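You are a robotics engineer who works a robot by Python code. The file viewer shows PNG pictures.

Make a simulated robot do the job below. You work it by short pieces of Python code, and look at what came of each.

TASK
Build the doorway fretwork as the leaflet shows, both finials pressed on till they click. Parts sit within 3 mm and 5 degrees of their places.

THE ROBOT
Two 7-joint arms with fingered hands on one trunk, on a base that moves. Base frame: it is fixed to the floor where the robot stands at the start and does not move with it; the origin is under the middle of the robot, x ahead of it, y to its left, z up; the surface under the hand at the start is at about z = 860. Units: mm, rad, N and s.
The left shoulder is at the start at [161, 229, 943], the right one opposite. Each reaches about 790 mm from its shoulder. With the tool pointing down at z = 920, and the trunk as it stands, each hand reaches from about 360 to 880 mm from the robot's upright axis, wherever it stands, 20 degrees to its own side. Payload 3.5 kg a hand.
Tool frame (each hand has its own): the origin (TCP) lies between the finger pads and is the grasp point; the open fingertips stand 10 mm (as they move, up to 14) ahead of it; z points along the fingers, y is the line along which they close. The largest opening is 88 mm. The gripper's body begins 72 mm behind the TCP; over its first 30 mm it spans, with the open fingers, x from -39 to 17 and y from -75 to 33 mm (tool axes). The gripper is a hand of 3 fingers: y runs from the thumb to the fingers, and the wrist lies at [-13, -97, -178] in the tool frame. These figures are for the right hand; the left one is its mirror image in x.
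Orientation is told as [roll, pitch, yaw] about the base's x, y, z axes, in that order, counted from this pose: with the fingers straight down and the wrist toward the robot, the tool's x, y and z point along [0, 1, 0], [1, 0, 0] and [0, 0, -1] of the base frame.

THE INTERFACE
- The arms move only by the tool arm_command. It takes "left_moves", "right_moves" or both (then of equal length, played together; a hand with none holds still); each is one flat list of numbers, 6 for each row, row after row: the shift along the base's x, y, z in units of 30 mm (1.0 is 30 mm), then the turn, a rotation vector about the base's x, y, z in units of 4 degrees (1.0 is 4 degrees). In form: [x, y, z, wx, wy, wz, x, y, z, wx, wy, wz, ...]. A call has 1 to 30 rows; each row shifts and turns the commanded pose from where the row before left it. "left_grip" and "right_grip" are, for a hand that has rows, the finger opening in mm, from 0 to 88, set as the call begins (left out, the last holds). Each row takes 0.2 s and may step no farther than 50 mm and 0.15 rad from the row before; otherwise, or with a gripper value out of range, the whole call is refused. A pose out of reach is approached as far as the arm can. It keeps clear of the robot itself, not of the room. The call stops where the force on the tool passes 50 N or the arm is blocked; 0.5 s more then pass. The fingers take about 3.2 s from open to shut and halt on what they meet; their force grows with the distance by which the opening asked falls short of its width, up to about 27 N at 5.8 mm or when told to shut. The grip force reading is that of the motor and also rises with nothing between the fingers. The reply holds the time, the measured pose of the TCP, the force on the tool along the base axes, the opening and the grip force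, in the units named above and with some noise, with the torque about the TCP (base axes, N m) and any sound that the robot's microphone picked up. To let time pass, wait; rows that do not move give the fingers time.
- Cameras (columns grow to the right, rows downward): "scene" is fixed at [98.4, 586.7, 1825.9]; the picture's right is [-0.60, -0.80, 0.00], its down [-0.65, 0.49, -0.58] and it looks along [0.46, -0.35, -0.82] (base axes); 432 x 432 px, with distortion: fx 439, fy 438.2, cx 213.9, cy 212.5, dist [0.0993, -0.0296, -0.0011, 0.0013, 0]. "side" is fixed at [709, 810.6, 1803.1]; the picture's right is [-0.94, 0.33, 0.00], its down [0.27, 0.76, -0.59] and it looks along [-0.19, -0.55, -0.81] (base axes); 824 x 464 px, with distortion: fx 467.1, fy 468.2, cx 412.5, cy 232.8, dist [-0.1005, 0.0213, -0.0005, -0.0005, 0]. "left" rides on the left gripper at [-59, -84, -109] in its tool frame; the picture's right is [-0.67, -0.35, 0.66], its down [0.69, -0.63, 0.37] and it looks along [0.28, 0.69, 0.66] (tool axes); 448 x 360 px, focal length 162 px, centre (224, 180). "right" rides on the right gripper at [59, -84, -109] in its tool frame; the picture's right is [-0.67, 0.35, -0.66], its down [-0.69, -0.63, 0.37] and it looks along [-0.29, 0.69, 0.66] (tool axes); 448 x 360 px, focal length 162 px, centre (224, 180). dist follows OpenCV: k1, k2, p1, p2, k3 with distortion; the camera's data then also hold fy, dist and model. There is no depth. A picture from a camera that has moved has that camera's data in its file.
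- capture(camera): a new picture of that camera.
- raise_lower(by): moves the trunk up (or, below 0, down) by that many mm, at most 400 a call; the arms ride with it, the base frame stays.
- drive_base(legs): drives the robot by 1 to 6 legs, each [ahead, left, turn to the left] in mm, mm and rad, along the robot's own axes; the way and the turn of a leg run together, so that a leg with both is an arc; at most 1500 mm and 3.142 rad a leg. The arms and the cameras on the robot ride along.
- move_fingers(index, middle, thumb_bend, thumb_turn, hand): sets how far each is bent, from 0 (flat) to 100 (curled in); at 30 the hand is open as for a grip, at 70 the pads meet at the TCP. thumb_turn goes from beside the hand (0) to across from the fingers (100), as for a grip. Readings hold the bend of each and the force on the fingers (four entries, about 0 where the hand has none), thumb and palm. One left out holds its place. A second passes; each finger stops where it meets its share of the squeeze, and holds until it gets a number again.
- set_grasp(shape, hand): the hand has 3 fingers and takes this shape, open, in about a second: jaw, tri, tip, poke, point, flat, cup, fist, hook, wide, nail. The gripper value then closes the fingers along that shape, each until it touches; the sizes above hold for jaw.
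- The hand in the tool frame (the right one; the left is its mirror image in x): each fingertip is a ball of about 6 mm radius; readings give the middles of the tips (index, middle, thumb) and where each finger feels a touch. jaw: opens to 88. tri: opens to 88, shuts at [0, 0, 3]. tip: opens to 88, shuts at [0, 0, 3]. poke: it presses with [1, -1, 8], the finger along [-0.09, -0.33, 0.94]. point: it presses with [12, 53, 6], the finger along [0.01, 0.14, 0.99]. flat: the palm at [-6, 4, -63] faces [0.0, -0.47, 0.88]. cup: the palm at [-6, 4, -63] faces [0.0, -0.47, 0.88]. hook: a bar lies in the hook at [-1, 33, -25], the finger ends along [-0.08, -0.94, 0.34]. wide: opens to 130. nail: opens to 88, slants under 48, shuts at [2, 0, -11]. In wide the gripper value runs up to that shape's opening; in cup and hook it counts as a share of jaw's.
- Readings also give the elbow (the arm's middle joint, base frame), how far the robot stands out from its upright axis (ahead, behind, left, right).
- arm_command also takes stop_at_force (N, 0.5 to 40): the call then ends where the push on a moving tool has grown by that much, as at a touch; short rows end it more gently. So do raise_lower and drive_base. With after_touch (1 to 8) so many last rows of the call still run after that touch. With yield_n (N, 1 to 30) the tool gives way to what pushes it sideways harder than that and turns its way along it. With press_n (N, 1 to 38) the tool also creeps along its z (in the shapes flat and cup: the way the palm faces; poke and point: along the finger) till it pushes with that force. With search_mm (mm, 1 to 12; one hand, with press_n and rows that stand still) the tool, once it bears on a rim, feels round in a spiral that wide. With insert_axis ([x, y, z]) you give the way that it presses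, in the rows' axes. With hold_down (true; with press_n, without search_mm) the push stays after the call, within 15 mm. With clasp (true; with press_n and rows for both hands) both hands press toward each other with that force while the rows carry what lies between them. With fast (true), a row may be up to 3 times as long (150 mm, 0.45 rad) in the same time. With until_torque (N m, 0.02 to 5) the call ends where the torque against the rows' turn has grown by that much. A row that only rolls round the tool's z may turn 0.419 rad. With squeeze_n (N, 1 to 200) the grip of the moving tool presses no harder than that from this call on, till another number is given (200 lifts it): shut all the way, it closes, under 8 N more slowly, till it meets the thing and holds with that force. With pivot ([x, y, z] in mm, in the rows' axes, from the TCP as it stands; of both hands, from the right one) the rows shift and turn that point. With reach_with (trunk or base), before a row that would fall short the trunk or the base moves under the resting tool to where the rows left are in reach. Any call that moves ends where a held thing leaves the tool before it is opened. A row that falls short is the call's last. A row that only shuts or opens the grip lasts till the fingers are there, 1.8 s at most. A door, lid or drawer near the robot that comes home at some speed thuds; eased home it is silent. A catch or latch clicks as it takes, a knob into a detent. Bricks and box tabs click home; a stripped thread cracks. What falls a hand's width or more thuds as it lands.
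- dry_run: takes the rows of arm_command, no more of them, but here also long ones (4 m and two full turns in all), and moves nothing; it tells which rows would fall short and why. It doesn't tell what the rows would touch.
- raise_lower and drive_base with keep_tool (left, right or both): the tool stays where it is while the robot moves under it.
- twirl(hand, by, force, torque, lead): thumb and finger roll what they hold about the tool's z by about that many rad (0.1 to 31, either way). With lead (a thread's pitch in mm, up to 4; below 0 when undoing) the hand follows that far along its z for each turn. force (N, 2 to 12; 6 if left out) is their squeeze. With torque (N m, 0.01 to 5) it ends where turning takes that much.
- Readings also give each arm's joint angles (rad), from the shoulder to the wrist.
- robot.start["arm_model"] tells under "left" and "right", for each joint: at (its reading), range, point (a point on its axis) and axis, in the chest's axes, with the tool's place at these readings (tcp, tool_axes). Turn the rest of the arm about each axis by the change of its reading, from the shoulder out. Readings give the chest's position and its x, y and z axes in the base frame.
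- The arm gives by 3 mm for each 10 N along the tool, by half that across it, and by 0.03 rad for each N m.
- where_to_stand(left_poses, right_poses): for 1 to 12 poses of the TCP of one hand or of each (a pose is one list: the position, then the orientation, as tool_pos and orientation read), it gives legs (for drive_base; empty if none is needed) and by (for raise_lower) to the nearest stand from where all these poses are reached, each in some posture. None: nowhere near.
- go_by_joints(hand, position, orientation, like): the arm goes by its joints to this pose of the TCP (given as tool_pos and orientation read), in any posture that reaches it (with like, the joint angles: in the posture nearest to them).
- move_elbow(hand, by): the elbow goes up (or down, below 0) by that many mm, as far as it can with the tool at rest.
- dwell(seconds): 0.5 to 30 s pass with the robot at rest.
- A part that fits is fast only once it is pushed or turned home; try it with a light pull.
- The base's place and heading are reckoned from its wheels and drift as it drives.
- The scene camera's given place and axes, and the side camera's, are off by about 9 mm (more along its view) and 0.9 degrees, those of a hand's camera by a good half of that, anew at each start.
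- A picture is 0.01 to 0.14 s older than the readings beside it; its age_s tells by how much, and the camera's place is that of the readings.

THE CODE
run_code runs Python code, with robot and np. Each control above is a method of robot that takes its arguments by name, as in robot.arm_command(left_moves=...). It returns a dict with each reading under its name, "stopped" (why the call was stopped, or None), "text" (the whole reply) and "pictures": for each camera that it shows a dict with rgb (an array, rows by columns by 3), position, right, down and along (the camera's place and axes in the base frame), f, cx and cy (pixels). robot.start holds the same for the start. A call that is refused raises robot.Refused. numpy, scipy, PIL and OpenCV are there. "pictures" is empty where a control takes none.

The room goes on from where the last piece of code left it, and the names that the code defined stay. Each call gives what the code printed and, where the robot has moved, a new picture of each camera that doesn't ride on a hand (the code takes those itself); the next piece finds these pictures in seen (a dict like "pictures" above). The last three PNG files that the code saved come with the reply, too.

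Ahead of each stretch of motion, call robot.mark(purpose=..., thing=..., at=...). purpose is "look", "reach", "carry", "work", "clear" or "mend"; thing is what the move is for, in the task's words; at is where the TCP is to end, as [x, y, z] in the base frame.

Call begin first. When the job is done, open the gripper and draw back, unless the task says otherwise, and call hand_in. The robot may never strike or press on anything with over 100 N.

Request:
begin()

```text
The code runs in /workdir/runs/start0.
time_s: 0.0
left_tool_pos: [459.1, 291.5, 1146.5]
left_orientation: [-0.003, 0.002, 0.001]
left_contact_force: [0.3, 0.7, 0.1]
left_wrist_torque: [0.0, -0.01, 0.04]
left_opening: 87.6
left_grasp_force: 0.0
left_shape: jaw
left_bend: [30.0, 30.0, 30.0, 97.0]
left_finger forces: [0.0, 0.0, 0.0, 0.0, 0.0, 0.0]
left_fingertips: [[-5.1, 49.8, 1.5], [8.7, 50.0, 3.1], [-0.2, -50.2, 1.6]]
left_joint angles: [2.95, 1.576, -1.349, 1.67, 2.871, -2.574, 1.799]
left_elbow: [257.9, 462.7, 1109.6]
right_tool_pos: [442.0, -69.4, 1104.1]
right_orientation: [0.001, 0.003, 0.001]
right_contact_force: [0.4, -0.5, -0.7]
right_wrist_torque: [0.02, -0.01, -0.02]
right_opening: 87.6
right_grasp_force: 0.1
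right_shape: jaw
right_bend: [30.0, 30.0, 30.0, 97.0]
right_finger forces: [0.0, 0.0, 0.1, 0.0, 0.0, 0.0]
right_fingertips: [[5.4, 49.2, 1.8], [-9.3, 49.9, 3.2], [-0.3, -50.0, 0.7]]
right_joint angles: [2.969, 1.098, -1.372, 1.792, -2.023, 2.241, -2.594]
right_elbow: [314.9, -346.7, 1174.0]
trunk travel left (down, up): [-34.0, 420.0]
robot x, y, heading: [1.3, 0.7, 0.003]
stands out: [523.0, 248.0, 531.0, 410.0]
chest position: [108.6, 0.6, 926.4]
chest axes: [[0.8935, -0.0003, -0.4491], [0.0, 1.0, -0.0008], [0.4491, 0.0007, 0.8935]]
at 0 s; pictures: scene, side
```

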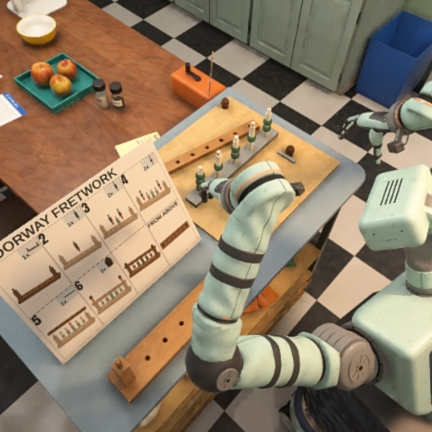

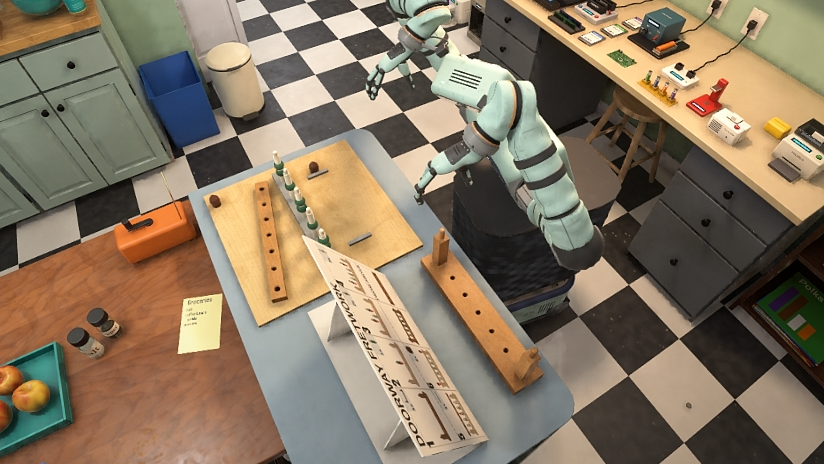

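```python
import numpy as np, cv2
from PIL import Image
print(robot.start.keys())
P=robot.start['pictures']
for k,v in P.items():
    print(k,{a:(b if a!='rgb' else b.shape) for a,b in v.items()})
def save(rgb,name,box=None,s=1):
    im=Image.fromarray(np.asarray(rgb).clip(0,255).astype(np.uint8))
    if box: im=im.crop(box)
    im=im.resize((int(im.width*s),int(im.height*s)),Image.BICUBIC); im.save(name)
r=robot.capture(camera='scene'); print(r.keys())
print(r['text'])
save(P['scene']['rgb'],'leaf.png',(0,130,215,370),5)
l=robot.capture(camera='left'); rr=robot.capture(camera='right')
save(l['pictures']['left']['rgb'],'l.png',s=2)
save(rr['pictures']['right']['rgb'],'r.png',s=2)
print(robot.start['arm_model'])
```

```text
dict_keys(['stopped', 'text', 'time_s', 'left_tool_pos', 'left_orientation', 'left_contact_force', 'left_wrist_torque', 'left_opening', 'left_grasp_force', 'left_shape', 'left_bend', 'left_finger forces', 'left_fingertips', 'left_joint angles', 'left_elbow', 'right_tool_pos', 'right_orientation', 'right_contact_force', 'right_wrist_torque', 'right_opening', 'right_grasp_force', 'right_shape', 'right_bend', 'right_finger forces', 'right_fingertips', 'right_joint angles', 'right_elbow', 'trunk travel left (down, up)', 'robot x, y, heading', 'stands out', 'chest position', 'chest axes', 'pictures', 'arm_model'])
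scene {'position': array([  98.4,  586.7, 1825.9]), 'right': array([-0.6023, -0.7983,  0.    ]), 'down': array([-0.6507,  0.491 , -0.5792]), 'along': array([ 0.4624, -0.3489, -0.8152]), 'f': 439.0, 'cx': 213.9, 'cy': 212.5, 'fy': 438.2, 'dist': array([ 0.0993, -0.0296, -0.0011,  0.0013,  0.    ]), 'model': 'radial', 'age_s': 0.069, 'rgb': (432, 432, 3)}
right {'position': array([ 358.7,  -12.5, 1213.6]), 'right': array([ 0.35  , -0.6689,  0.6558]), 'down': array([-0.6291, -0.6866, -0.3645]), 'along': array([ 0.6941, -0.285 , -0.6611]), 'f': 161.9, 'cx': 224.0, 'cy': 180.0, 'age_s': 0.038, 'rgb': (360, 448, 3)}
left {'position': array([ 374.5,  234.9, 1255.2]), 'right': array([-0.3491, -0.671 , -0.6542]), 'down': array([-0.6304,  0.6846, -0.3657]), 'along': array([ 0.6933,  0.2848, -0.662 ]), 'f': 161.9, 'cx': 224.0, 'cy': 180.0, 'age_s': 0.044, 'rgb': (360, 448, 3)}
side {'position': array([ 709. ,  810.6, 1803.1]), 'right': array([-0.9441,  0.3297,  0.    ]), 'down': array([ 0.267 ,  0.7645, -0.5867]), 'along': array([-0.1934, -0.5539, -0.8098]), 'f': 467.1, 'cx': 412.5, 'cy': 232.8, 'fy': 468.2, 'dist': array([-0.1005,  0.0213, -0.0005, -0.0005,  0.    ]), 'model': 'radial', 'age_s': 0.068, 'rgb': (464, 824, 3)}
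dict_keys(['stopped', 'text', 'taken', 'pictures'])
taken
{'left': {'at': [2.94996, 1.57603, -1.34879, 1.66993, 2.87176, -2.57419, 1.79926], 'range': [[-1.15192, 2.96706], [-0.40143, 2.56563], [-2.56563, 2.56563], [0.03491, 2.51327], [-2.86234, 2.86234], [-2.86234, 2.86234], [-3.00197, 3.00197]], 'point': [[35.4, 172.3, -0.1], [39.0, 228.0, 37.6], [43.7, 303.0, 87.9], [53.5, 461.8, 229.1], [50.6, 426.1, 318.1], [41.5, 302.8, 468.1], [90.9, 302.9, 444.0]], 'axis': [[0.0017, -0.9551, -0.2962], [-0.9825, -0.0567, 0.1773], [-0.0525, -0.8295, -0.5561], [0.9977, -0.067, 0.0059], [0.0471, 0.6339, -0.772], [-0.8202, 0.1952, -0.5377], [-0.8982, -0.0006, 0.4397]], 'slides': [False, False, False, False, False, False, False], 'tcp': [208.4, 290.3, 353.4], 'tool_axes': [[-0.0009, 1.0, -0.0004], [0.8917, 0.0009, 0.4527], [0.4527, 0.0001, -0.8917]]}, 'right': {'at': [2.96898, 1.09799, -1.37218, 1.7928, -2.02301, 2.24083, -2.59373], 'range': [[-1.15192, 2.96706], [-0.40143, 2.56563], [-2.56563, 2.56563], [0.03491, 2.51327], [-2.86234, 2.86234], [-2.86234, 2.86234], [-3.00197, 3.00197]], 'point': [[35.5, -173.7, -0.4], [38.7, -229.4, 37.4], [49.2, -272.9, 115.9], [71.5, -349.3, 313.2], [65.1, -270.2, 367.1], [45.7, -85.0, 423.0], [95.0, -85.0, 398.7]], 'axis': [[-0.001, -0.9555, 0.2949], [0.9859, -0.0503, -0.1595], [0.116, -0.4813, 0.8689], [-0.9903, -0.1233, 0.064], [-0.1, 0.9526, 0.2875], [0.2496, 0.7399, -0.6247], [0.8976, 0.001, -0.4407]], 'slides': [False, False, False, False, False, False, False], 'tcp': [212.4, -72.1, 308.1], 'tool_axes': [[-0.0008, 1.0, 0.0007], [0.8922, 0.0004, 0.4517], [0.4517, 0.001, -0.8922]]}}
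at 0 s; pictures: leaf.png, l.png, r.png
```

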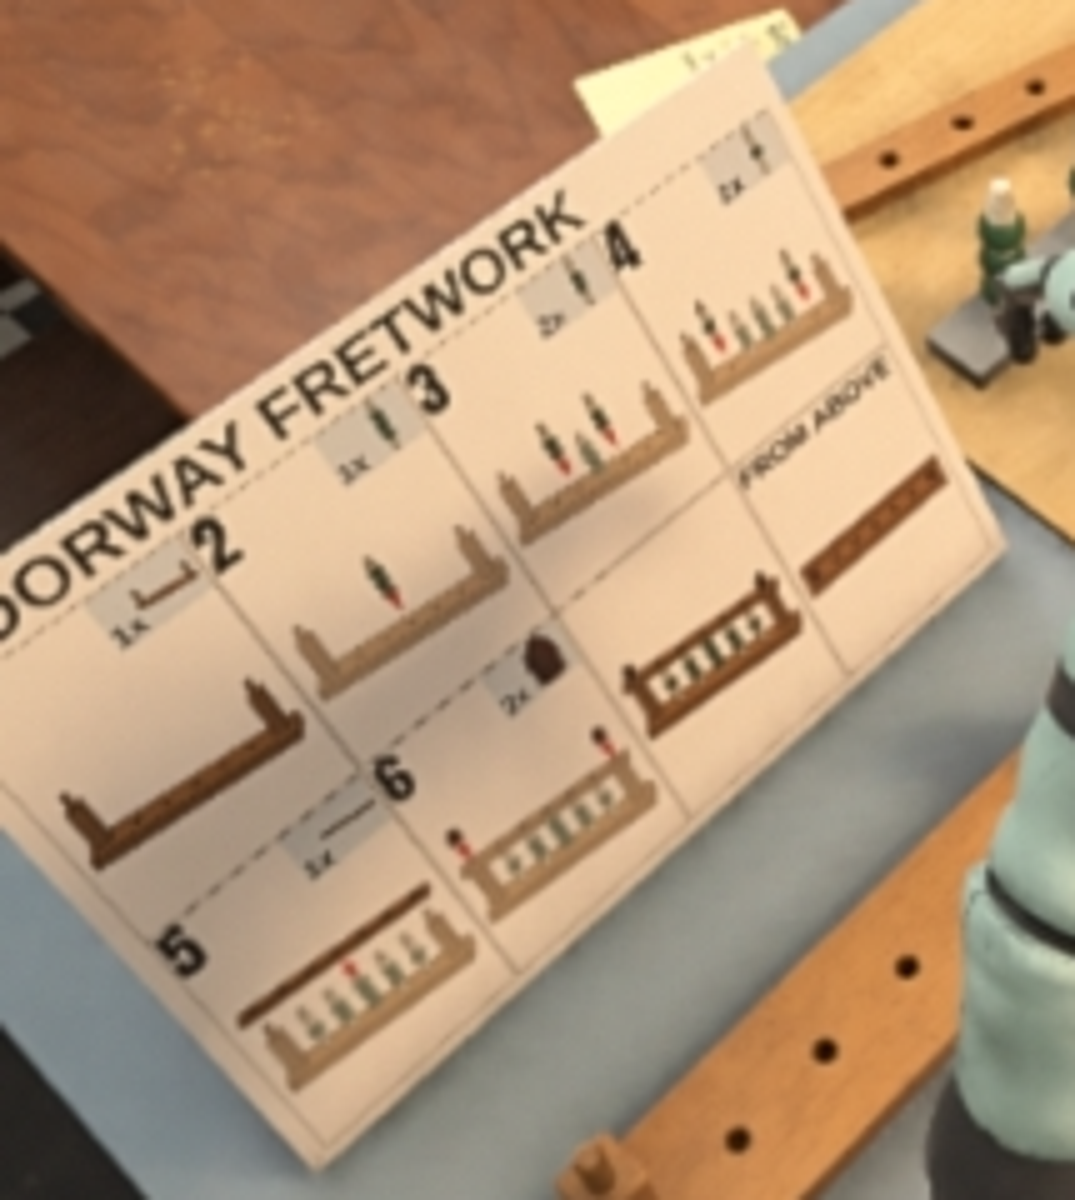

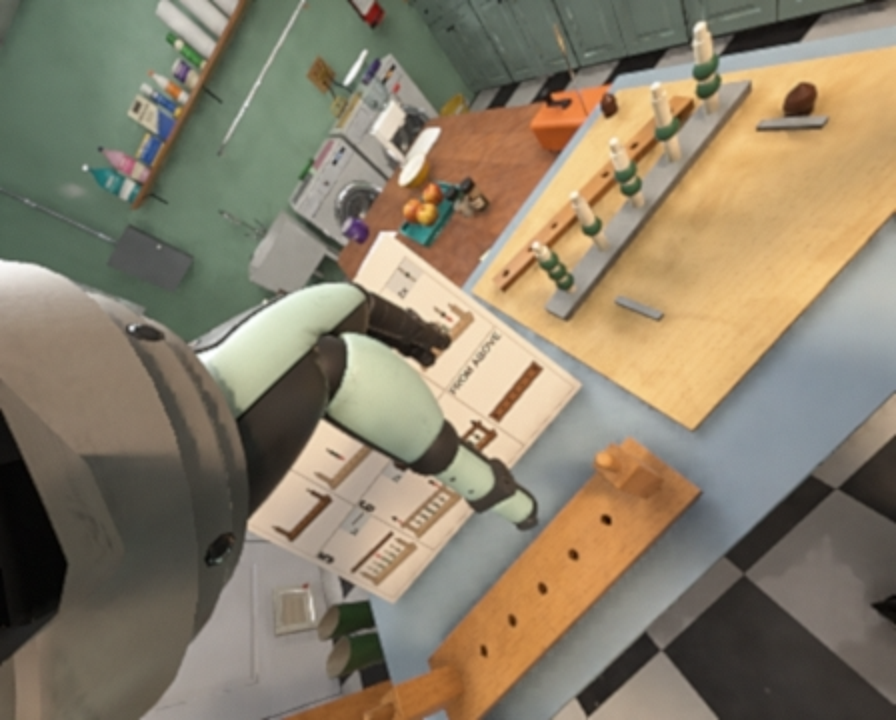

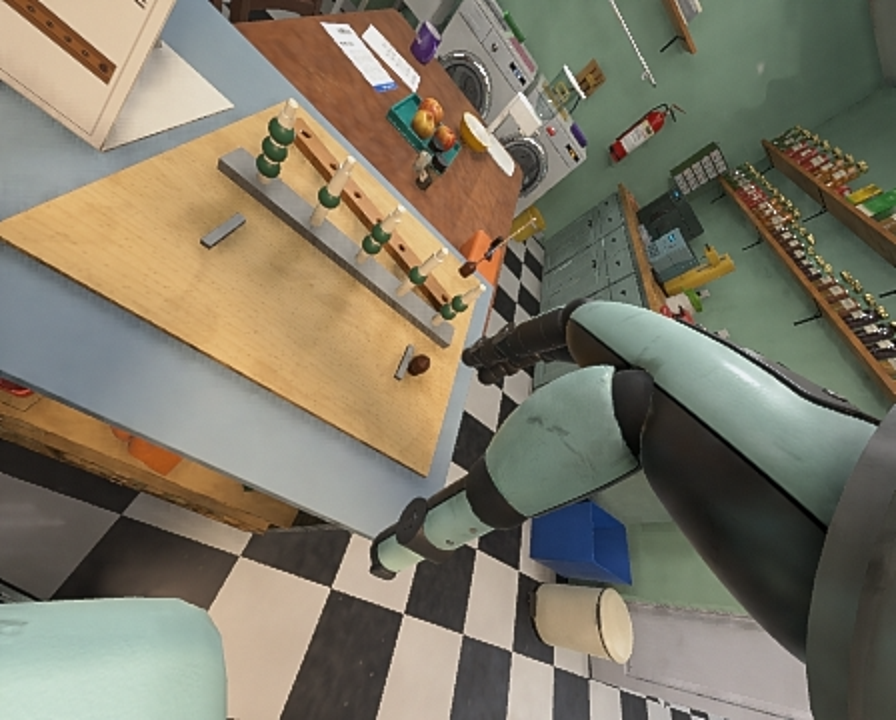

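```python
def cap(c,n=6):
    ps=[robot.capture(camera=c)['pictures'][c] for _ in range(n)]
    p=dict(ps[-1]); p['rgb']=np.mean([q['rgb'].astype(float) for q in ps],0)
    for k in ['position','right','down','along']:
        p[k]=np.mean([q[k] for q in ps],0)
    return p
def KD(p):
    return np.array([[p['f'],0,p['cx']],[0,p.get('fy',p['f']),p['cy']],[0,0,1.]]),np.array(p.get('dist',np.zeros(5)),float)
def RM(p): return np.array([p['right'],p['down'],p['along']],float)
def proj(p,X):
    X=np.atleast_2d(X).astype(float); K,D=KD(p)
    Xc=(X-p['position'])@RM(p).T
    return cv2.projectPoints(Xc,np.zeros(3),np.zeros(3),K,D)[0].reshape(-1,2)
def ray(p,uv):
    K,D=KD(p); n=cv2.undistortPoints(np.array(uv,float).reshape(1,1,2),K,D).ravel()
    d=RM(p).T@np.array([n[0],n[1],1]); return d/np.linalg.norm(d)
def onz(p,uv,z):
    d=ray(p,uv); return p['position']+d*(z-p['position'][2])/d[2]
def tri(obs):
    A=np.zeros((3,3));b=np.zeros(3)
    for p,uv in obs:
        d=ray(p,uv);M=np.eye(3)-np.outer(d,d);A+=M;b+=M@p['position']
    X=np.linalg.solve(A,b)
    return X,[np.round(proj(p,X)[0]-uv,1) for p,uv in obs]
from PIL import ImageDraw
def zoom(p,name,box,s,step=10,pts=None):
    im=Image.fromarray(np.asarray(p['rgb']).clip(0,255).astype(np.uint8)).crop(box)
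    im=im.resize((int(im.width*s),int(im.height*s)),Image.BICUBIC); d=ImageDraw.Draw(im)
    for u in range((box[0]//step+1)*step,box[2],step):
        x=(u-box[0]+.5)*s; d.line([x,0,x,8],fill=(255,255,0)); d.text((x-8,10),str(u),fill=(255,255,0))
    for v in range((box[1]//step+1)*step,box[3],step):
        y=(v-box[1]+.5)*s; d.line([0,y,8,y],fill=(255,255,0)); d.text((10,y-5),str(v),fill=(255,255,0))
    if pts is not None:
        for u,v in pts:
            x=(u-box[0]+.5)*s;y=(v-box[1]+.5)*s; d.line([x-5,y,x+5,y],fill=(0,255,255)); d.line([x,y-5,x,y+5],fill=(0,255,255))
    im.save(name)
np.set_printoptions(precision=1,suppress=True)
S0={c:cap(c,10) for c in ['scene','side','left','right']}
zoom(S0['side'],'a.png',(190,130,430,330),5)
zoom(S0['side'],'b.png',(400,210,570,400),6)
zoom(S0['scene'],'c.png',(150,80,350,230),6)
```

```text
at 0 s; pictures: a.png, b.png, c.png
```

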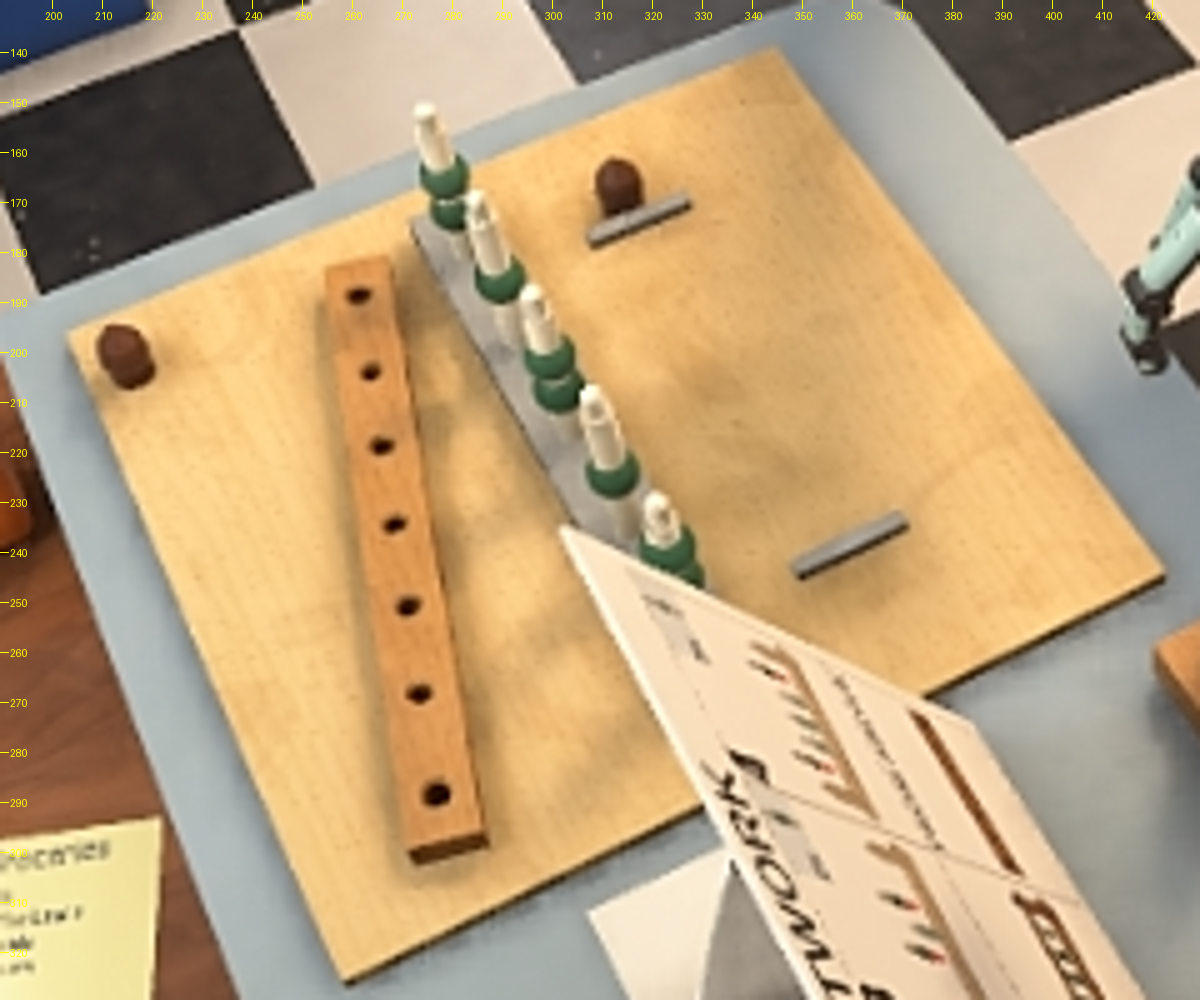

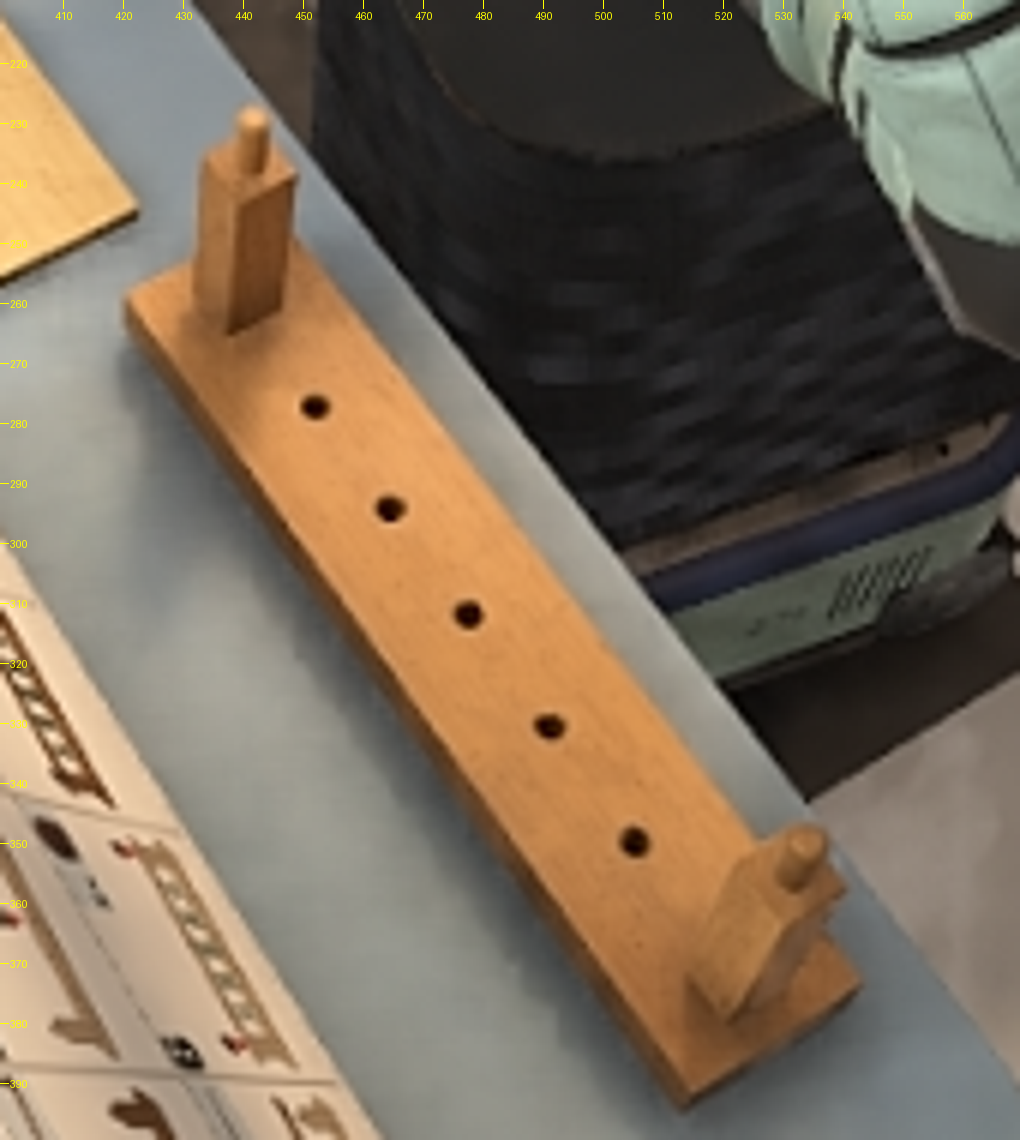

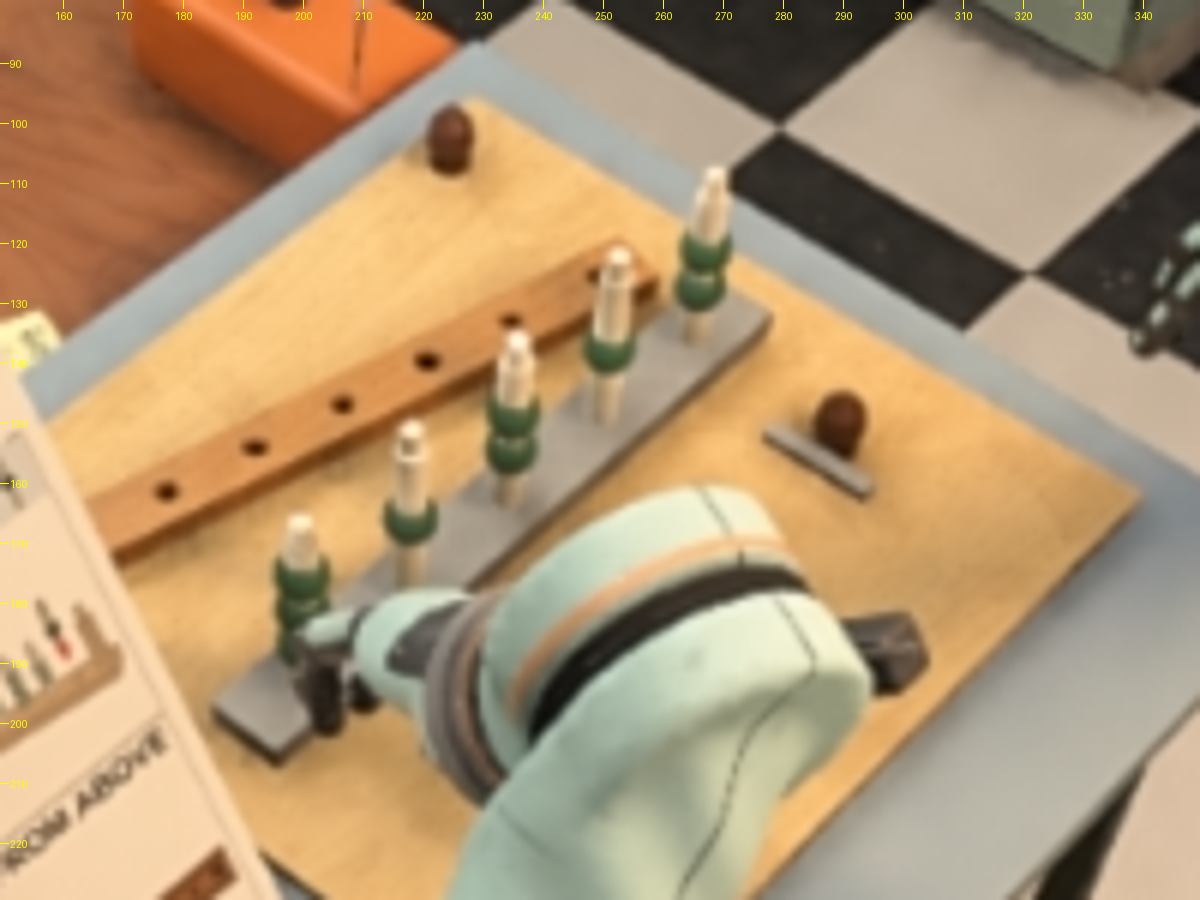

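```python
zoom(S0['right'],'a.png',(90,35,255,200),7)
zoom(S0['left'],'b.png',(235,0,430,175),6)
# rectify leaflet
src=np.float32([[-18,264],[150,138],[201,239],[63,364]])
H=cv2.getPerspectiveTransform(src,np.float32([[0,0],[1400,0],[1400,900],[0,900]]))
w=cv2.warpPerspective(S0['scene']['rgb'].astype(np.float32),H,(1400,900),flags=cv2.INTER_LANCZOS4)
save(w,'c.png')
```

```text
at 0 s; pictures: a.png, b.png, c.png
```

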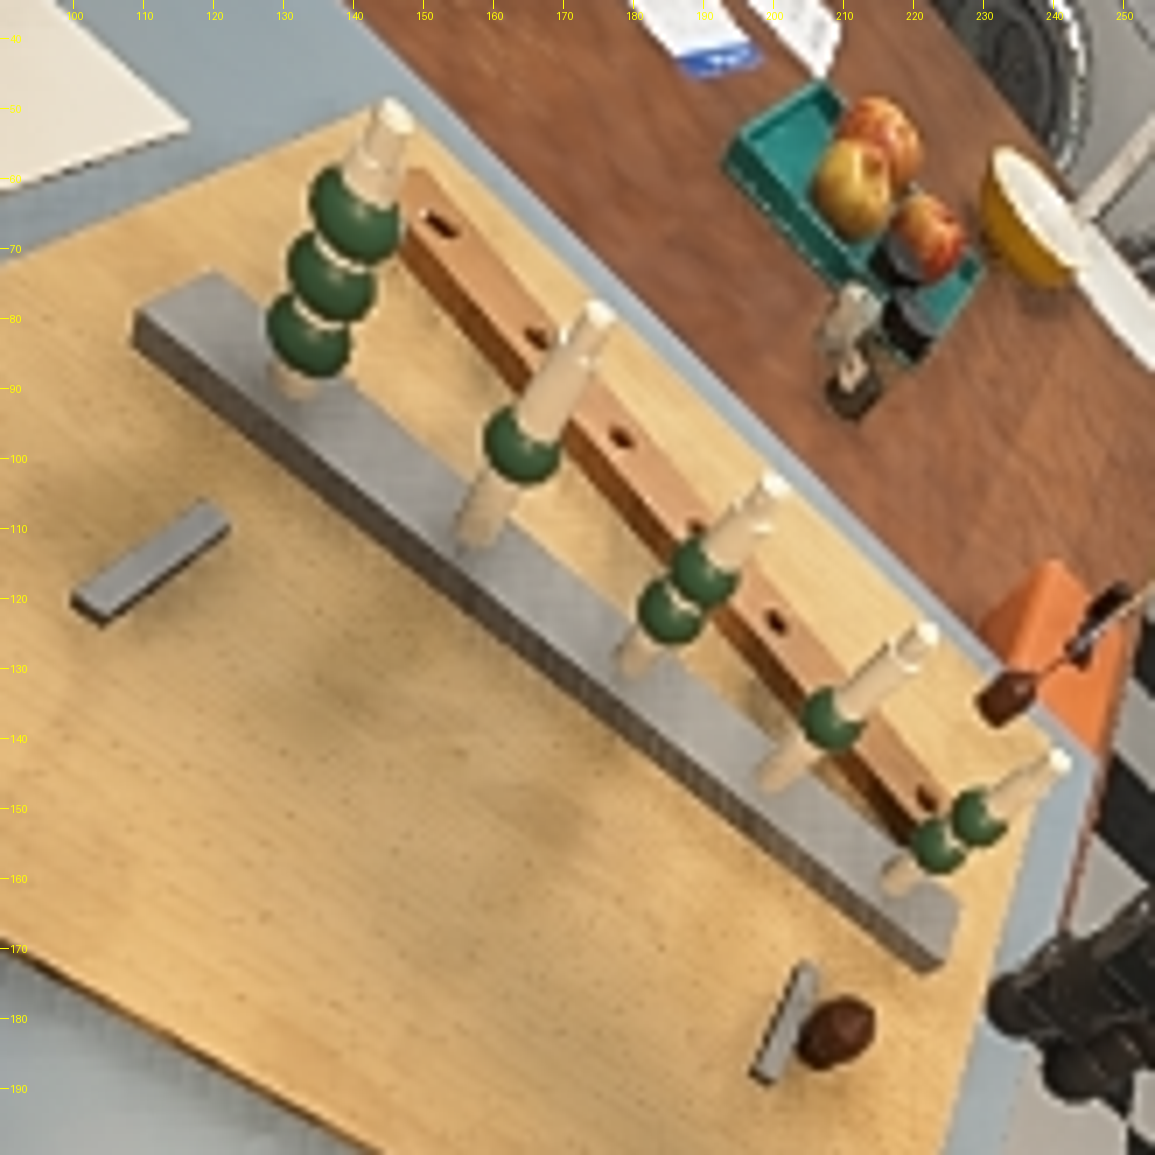

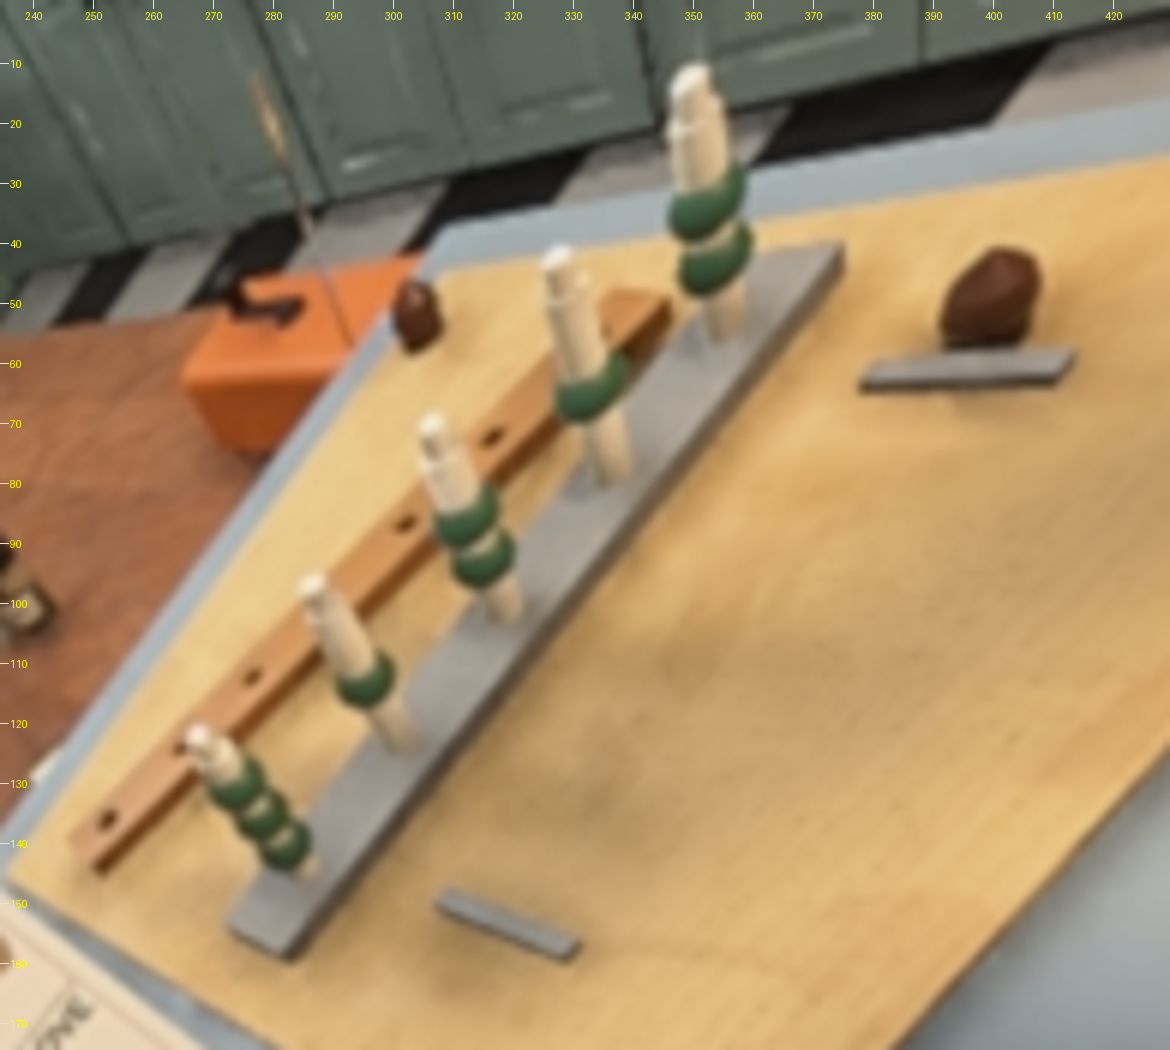

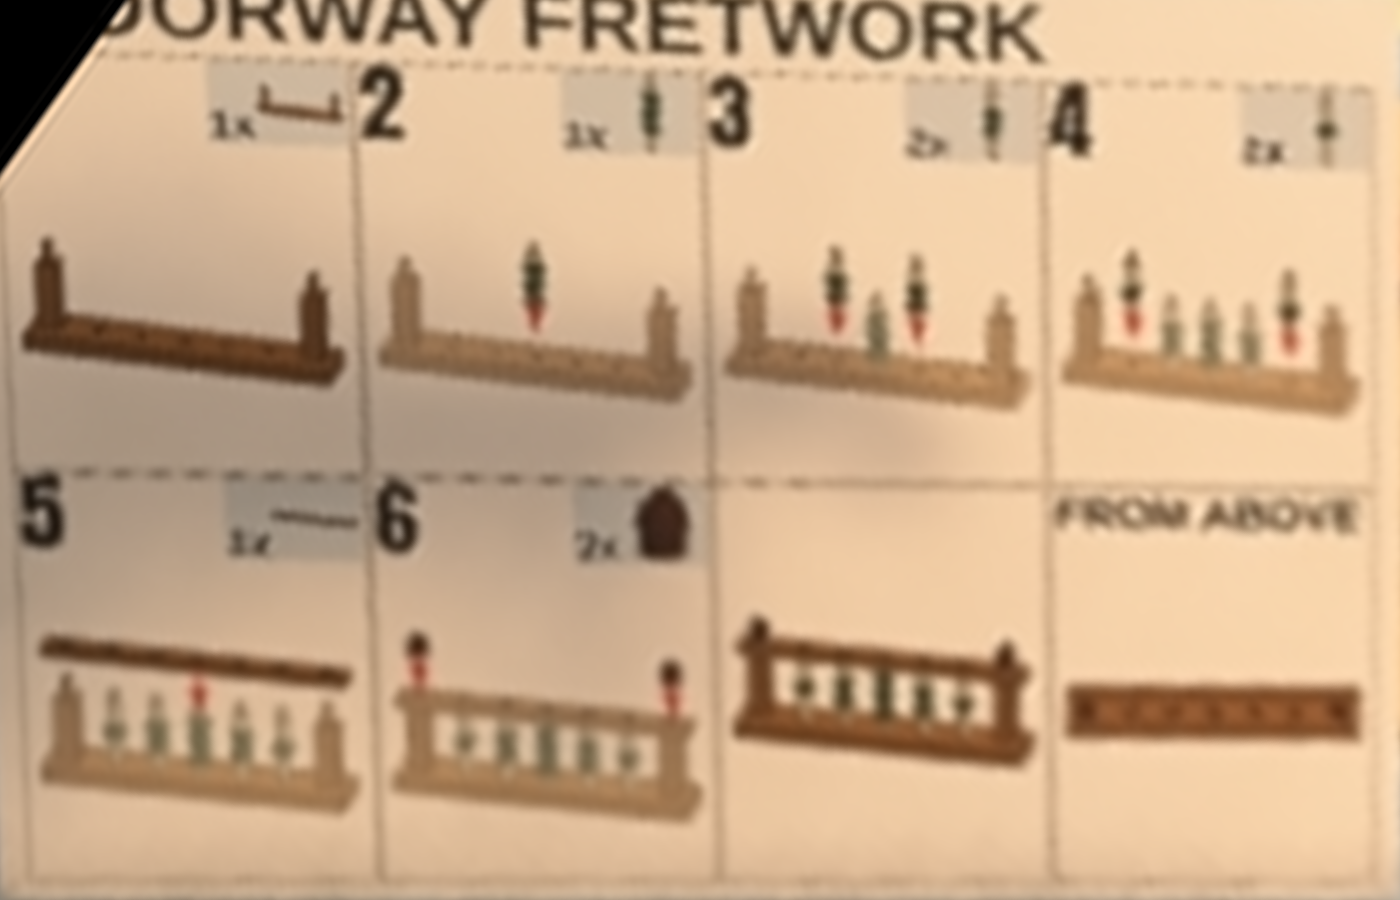

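```python
zoom(S0['left'],'a.png',(170,195,370,360),6)
zoom(S0['scene'],'b.png',(95,270,215,410),7)
zoom(S0['right'],'c.png',(0,0,260,260),4)
```

```text
at 0 s; pictures: a.png, b.png, c.png
```

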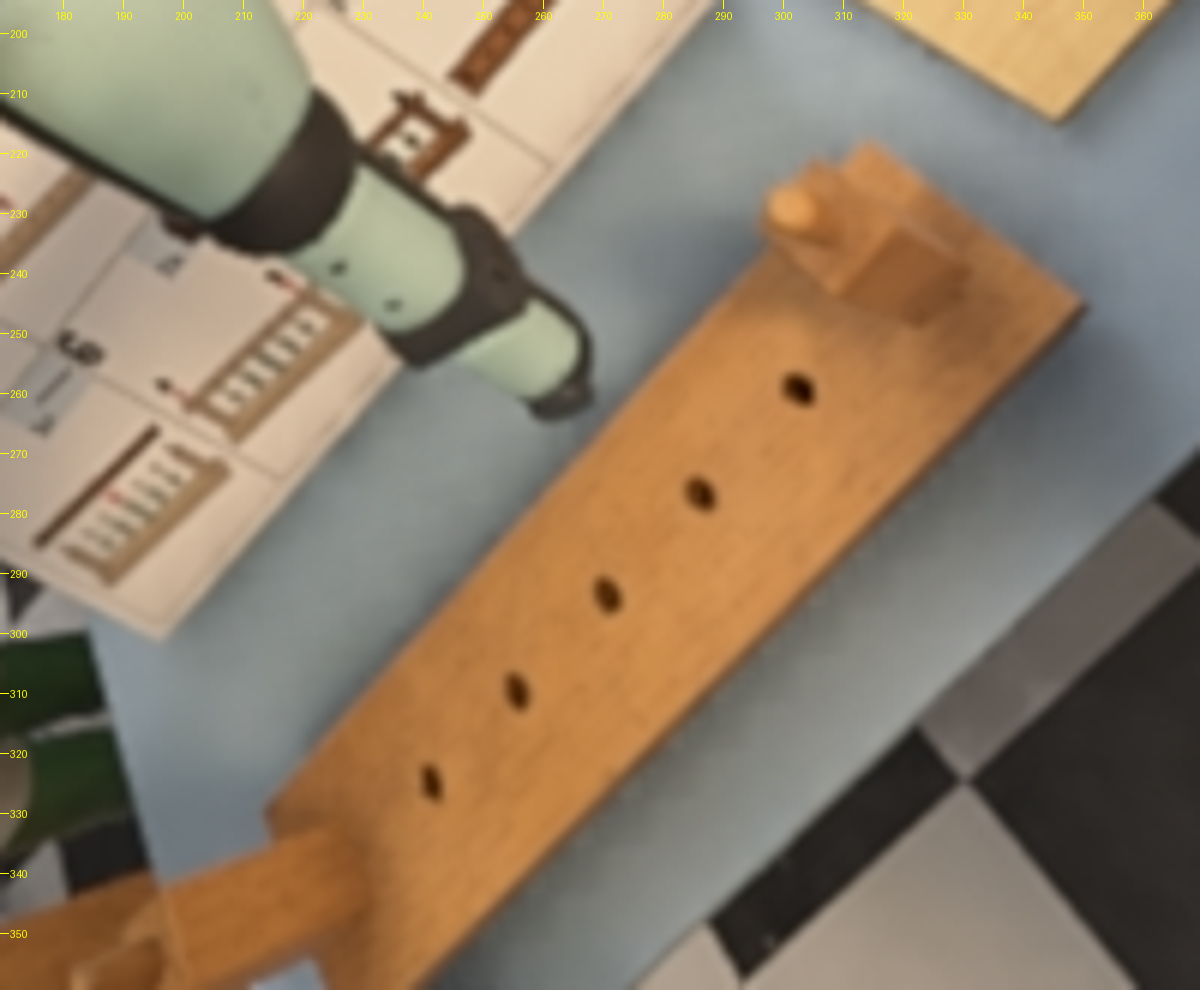

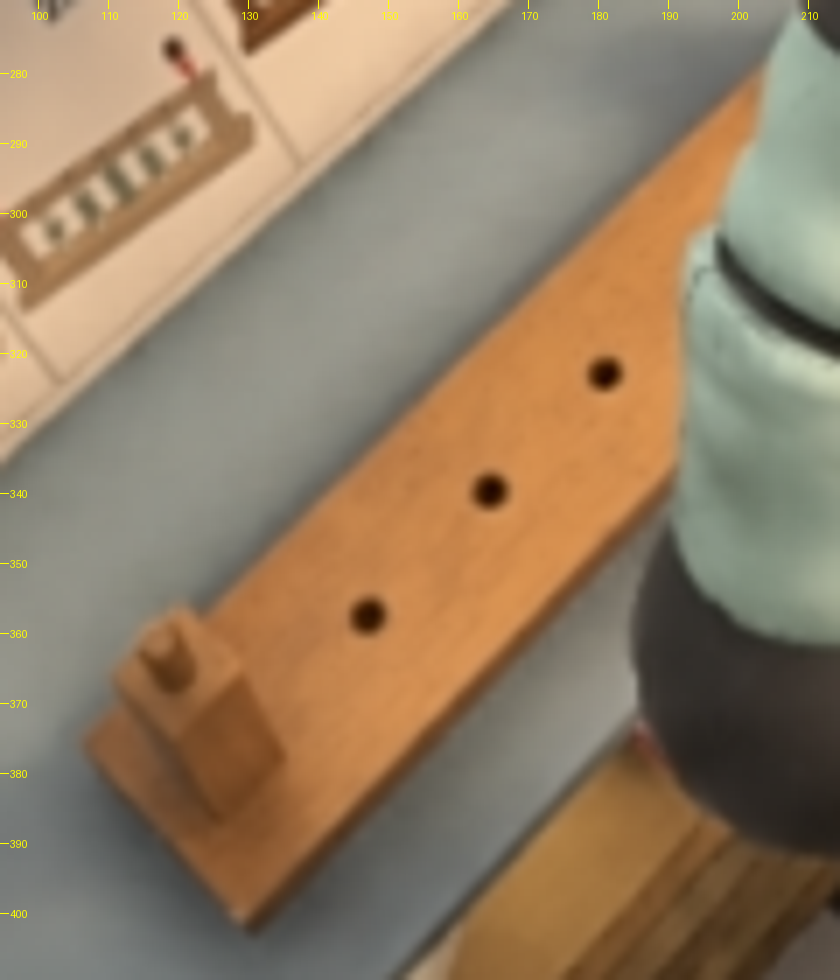

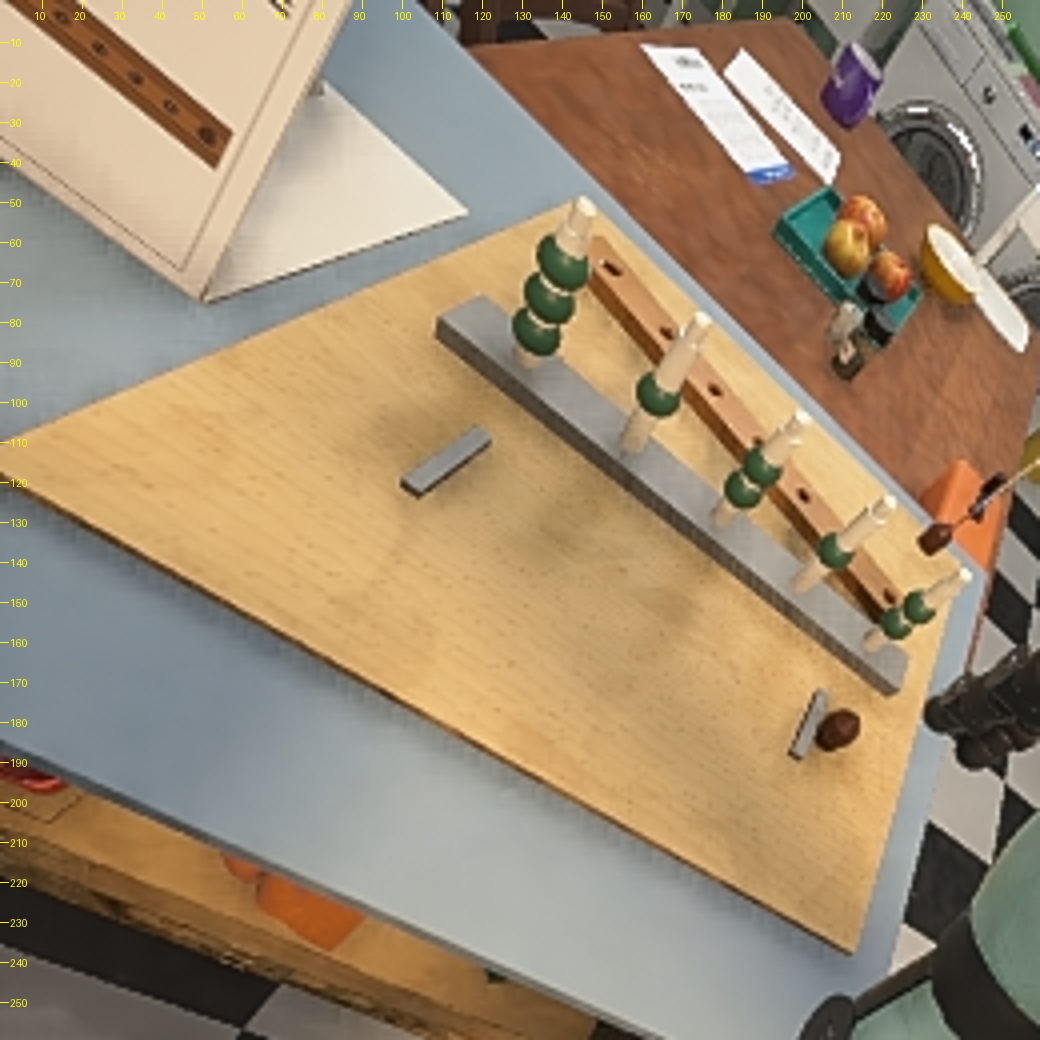

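```python
from scipy.optimize import least_squares
from scipy.spatial.transform import Rotation as Rot
PIC={}; OBS=[]; KNOWN={}
def addpic(key,cam,p): p=dict(p); p['cam']=cam; PIC[key]=p
for c in S0: addpic(c+'0',c,S0[c])
def blob(p,uv,r=4):
    g=p['rgb'][...,0]
    uv=np.array(uv,float)
    for _ in range(3):
        u,v=np.round(uv).astype(int); yy,xx=np.mgrid[v-r:v+r+1,u-r:u+r+1]
        w=g[yy,xx]; m=(xx-uv[0])**2+(yy-uv[1])**2<=r*r
        bg=np.percentile(w[m],80); lo=w[m].min()
        w=np.clip((bg-0.25*(bg-lo))-w,0,0.55*(bg-lo))*m
        uv=np.array([(w*xx).sum(),(w*yy).sum()])/w.sum()
    return uv
def add(key,box,s,d,sig=0.5,br=None):
    for n,xy in d.items():
        uv=np.array(box[:2])+np.array(xy)/s-.5
        if br: uv=blob(PIC[key],uv,br)
        OBS.append((key,n,uv,sig))
add('side0',(190,130),5,dict(T0=(436,794),T1=(419,693),T2=(407,606),T3=(394,524),T4=(382,446),T5=(371,372),T6=(358,295)),.25,4)
add('side0',(190,130),5,dict(A=(657,500),B=(592,394),C=(532,293),D=(477,199),E=(425,110),Bb=(612,472),Db=(499,277),cFR=(66,336),cNR=(775,46),cNL=(1165,572),cFL=(345,980),F1=(618,186),F2=(126,356)),.6)
add('scene0',(150,80),6,dict(T1=(167,491),T2=(255,447),T3=(342,404),T4=(427,361)),.25,3)
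add('scene0',(150,80),6,dict(A=(300,522),B=(411,428),C=(517,338),D=(619,255),E=(715,173),Bb=(411,519),Db=(610,349),cFR=(474,97),cNR=(1142,492),F1=(840,422),F2=(450,139),rNL=(277,752),rNR=(772,316)),.6)
add('right0',(90,35),7,dict(T0=(441,224),T2=(621,437),T4=(776,621),T6=(927,797)),.3)
add('right0',(90,35),7,dict(A=(396,114),B=(599,311),C=(775,484),D=(927,632),E=(1060,760),Bb=(522,446),Db=(832,719),F1=(837,1032),F2=(1006,698),rNL=(135,312)),.6)
add('right0',(0,0),4,dict(cNR=(854,950)),.6)
add('left0',(235,0),6,dict(T0=(108,819),T2=(252,677),T4=(405,523),T5=(492,437)),.3)
add('left0',(235,0),6,dict(A=(198,735),B=(312,583),C=(431,422),D=(558,257),E=(690,76),Bb=(364,680),Db=(591,389),F1=(990,300),F2=(418,316),cFL=(5,880),rNL=(285,952),rNR=(840,241)),.6)
add('side0',(400,210),6,dict(H5=(315,406),H4=(390,509),H3=(468,614),H2=(549,726),H1=(634,842)),.2,5)
add('side0',(400,210),6,dict(PR=(253,120),PL=(808,843),bFR=(124,297),bFL=(690,1096),bNL=(862,982)),.6)
add('left0',(170,195),6,dict(H5=(798,389),H4=(700,494),H3=(607,595),H2=(517,692),H1=(431,783)),.2,6)
add('left0',(170,195),6,dict(PR=(790,207),bFR=(868,140),bFL=(265,812),cNL=(1057,122)),.6)
add('scene0',(95,270),7,dict(H1=(367,615),H2=(490,491),H3=(604,373)),.2,5)
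add('scene0',(95,270),7,dict(PL=(160,645),bFL=(83,743),bNL=(246,925)),.6)
CORR={c:np.zeros(6) for c in ['scene','side','left','right']}
def corr(p,cam=None,d=None,e=None):
    cam=cam or p['cam']; d=CORR[cam] if d is None else d
    if e is not None: d=d+e
    R=RM(p); U,_,Vt=np.linalg.svd(R); R=U@Vt
    q=dict(p); q['position']=p['position']+R.T@d[:3]
    R2=Rot.from_rotvec(d[3:]/1000).as_matrix().T@R
    q['right'],q['down'],q['along']=R2; return q
PT={}; EE={}
EXTRA=[]
def ba(verbose=True):
    from collections import Counter
    cnt=Counter(o[1] for o in OBS)
    names=[n for n in cnt if cnt[n]>1 and n not in KNOWN]
    cams=list(CORR); hp=[k for k in PIC if PIC[k]['cam'] in('left','right') and any(o[0]==k for o in OBS)]
    x0=np.concatenate([CORR[c] for c in cams]+[np.zeros(6*len(hp))]+[PT[n] if n in PT else tri([(corr(PIC[k]),uv) for k,m,uv,s in OBS if m==n])[0] for n in names])
    def un(x):
        C={c:x[6*i:6*i+6] for i,c in enumerate(cams)}
        E={k:x[24+6*i:30+6*i] for i,k in enumerate(hp)}; o=24+6*len(hp)
        X={n:x[o+3*i:o+3+3*i] for i,n in enumerate(names)}; X.update(KNOWN); return C,E,X
    by={k:[o for o in OBS if o[0]==k and (o[1] in names or o[1] in KNOWN)] for k in PIC}
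    def f(x,show=False):
        C,E,X=un(x); r=[]
        for k,os in by.items():
            if not os: continue
            q=corr(PIC[k],d=C[PIC[k]['cam']],e=E.get(k))
            e=proj(q,[X[o[1]] for o in os])-np.array([o[2] for o in os])
            if show: print(k,'rms %.2f'%np.sqrt((e**2).mean()),[(o[1],np.round(a,1)) for o,a in zip(os,e) if np.abs(a).max()>2.2*o[3]])
            r.append((e/np.array([o[3] for o in os])[:,None]).ravel())
        for c in cams:
            s=np.array([5,5,8,10,10,10.])*(1 if c in('scene','side') else .55); r.append(C[c]/s)
        for k in hp: r.append(E[k]/np.array([.4,.4,.4,1.2,1.2,1.2]))
        for g in EXTRA: r.append(np.atleast_1d(g(X)))
        return np.concatenate(r)
    s=least_squares(f,x0,loss='soft_l1',f_scale=2)
    C,E,X=un(s.x); CORR.update(C); PT.update(X); EE.update(E)
    cov=np.linalg.inv(s.jac.T@s.jac); sd=np.sqrt(np.diag(cov)); o=24+6*len(hp)
    if verbose:
        f(s.x,True)
        for i,c in enumerate(cams): print(c,C[c],sd[6*i:6*i+6])
        for i,n in enumerate(names): print(n,X[n],sd[o+3*i:o+3+3*i])
EXTRA.append(lambda X:[(X['H%d'%i][2]-X['H3'][2])/.2 for i in (1,2,4,5)]+[(X['T%d'%i][2]-X['T3'][2])/.2 for i in (0,1,2,4,5,6)]+[(X[n][2]-X['cNL'][2])/.4 for n in ('cFR','cNR','cFL')]+[(X[n][2]-X['H3'][2])/.5 for n in ('bFR','bFL','bNL')]+[(X[n][2]-X['A'][2])/.3 for n in 'BCDE']+[(X['PL'][2]-X['PR'][2])/.3])
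ba()
```

```text
scene0 rms 0.16 []
side0 rms 0.17 []
left0 rms 0.19 []
right0 rms 0.19 []
scene [ -0.8   1.4  -2.2 -11.8   3.2   1.1] [3.7 3.7 5.3 3.4 3.5 3.9]
side [-0.9 -1.   4.8 -2.5  4.3 10.4] [3.9 3.7 5.8 3.2 4.  3.9]
left [-1.5  0.5 -5.   5.4 -0.1 -0.8] [2.3 2.1 3.2 3.9 3.6 3. ]
right [-0.2  0.4  6.6  3.3 -0.8 -7.6] [2.2 2.4 3.6 4.6 3.9 3.7]
T0 [826.1 221.6 878.1] [4.8 2.7 4.6]
T1 [824.  166.1 878.1] [4.8 2.7 4.6]
T2 [820.8 116.  878.1] [4.8 2.8 4.6]
T3 [818.4  65.6 878.1] [4.9 3.  4.6]
T4 [816.5  15.4 878.1] [4.9 3.1 4.6]
T5 [814.1 -35.6 878.1] [4.9 3.4 4.6]
T6 [812.  -90.2 878.1] [5.  3.6 4.6]
A [695.4 177.8 984.3] [4.  2.4 3.8]
B [708.9 109.2 984.4] [4.1 2.5 3.8]
C [722.6  39.6 984.3] [4.2 2.7 3.8]
D [735.5 -29.4 984.3] [4.4 3.  3.8]
E [749.6 -99.1 984.3] [4.6 3.4 3.8]
Bb [709.6 108.7 925. ] [4.2 2.6 4.3]
Db [736.8 -30.6 924.5] [4.6 3.2 4.5]
cFR [ 969.8 -135.2  860.7] [6.4 4.8 5. ]
cNR [ 552.6 -215.6  860.7] [4.  4.5 5. ]
cNL [468.8 209.8 860.7] [3.3 2.5 5. ]
cFL [883.9 290.4 860.7] [5.4 3.2 5. ]
F1 [ 664.1 -120.2  877.9] [4.4 3.9 5. ]
F2 [936.4 -93.8 876. ] [6.  4.1 5.2]
rNL [667.6 212.9 878.6] [4.2 2.5 4.8]
rNR [ 730.3 -132.6  888.2] [ 9.2  9.4 10.5]
H5 [443.2 330.2 879.3] [3.1 2.3 4.5]
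H4 [434.  380.1 879.3] [3.1 2.5 4.5]
H3 [424.5 429.8 879.3] [3.2 2.6 4.5]
H2 [415.4 479.6 879.3] [3.2 2.8 4.5]
H1 [406.1 529.4 879.3] [3.2 3.1 4.5]
PR [453.4 275.6 997.6] [3.  2.3 3.9]
PL [395.1 583.7 997.5] [3.2 3.3 3.9]
bFR [493.5 258.2 879.2] [3.4 2.5 4.5]
bFL [426.8 615.  879.2] [3.4 3.6 4.5]
bNL [354.9 601.8 879.2] [3.4 3.5 4.5]
at 0 s; pictures: none, as the robot has not moved
```

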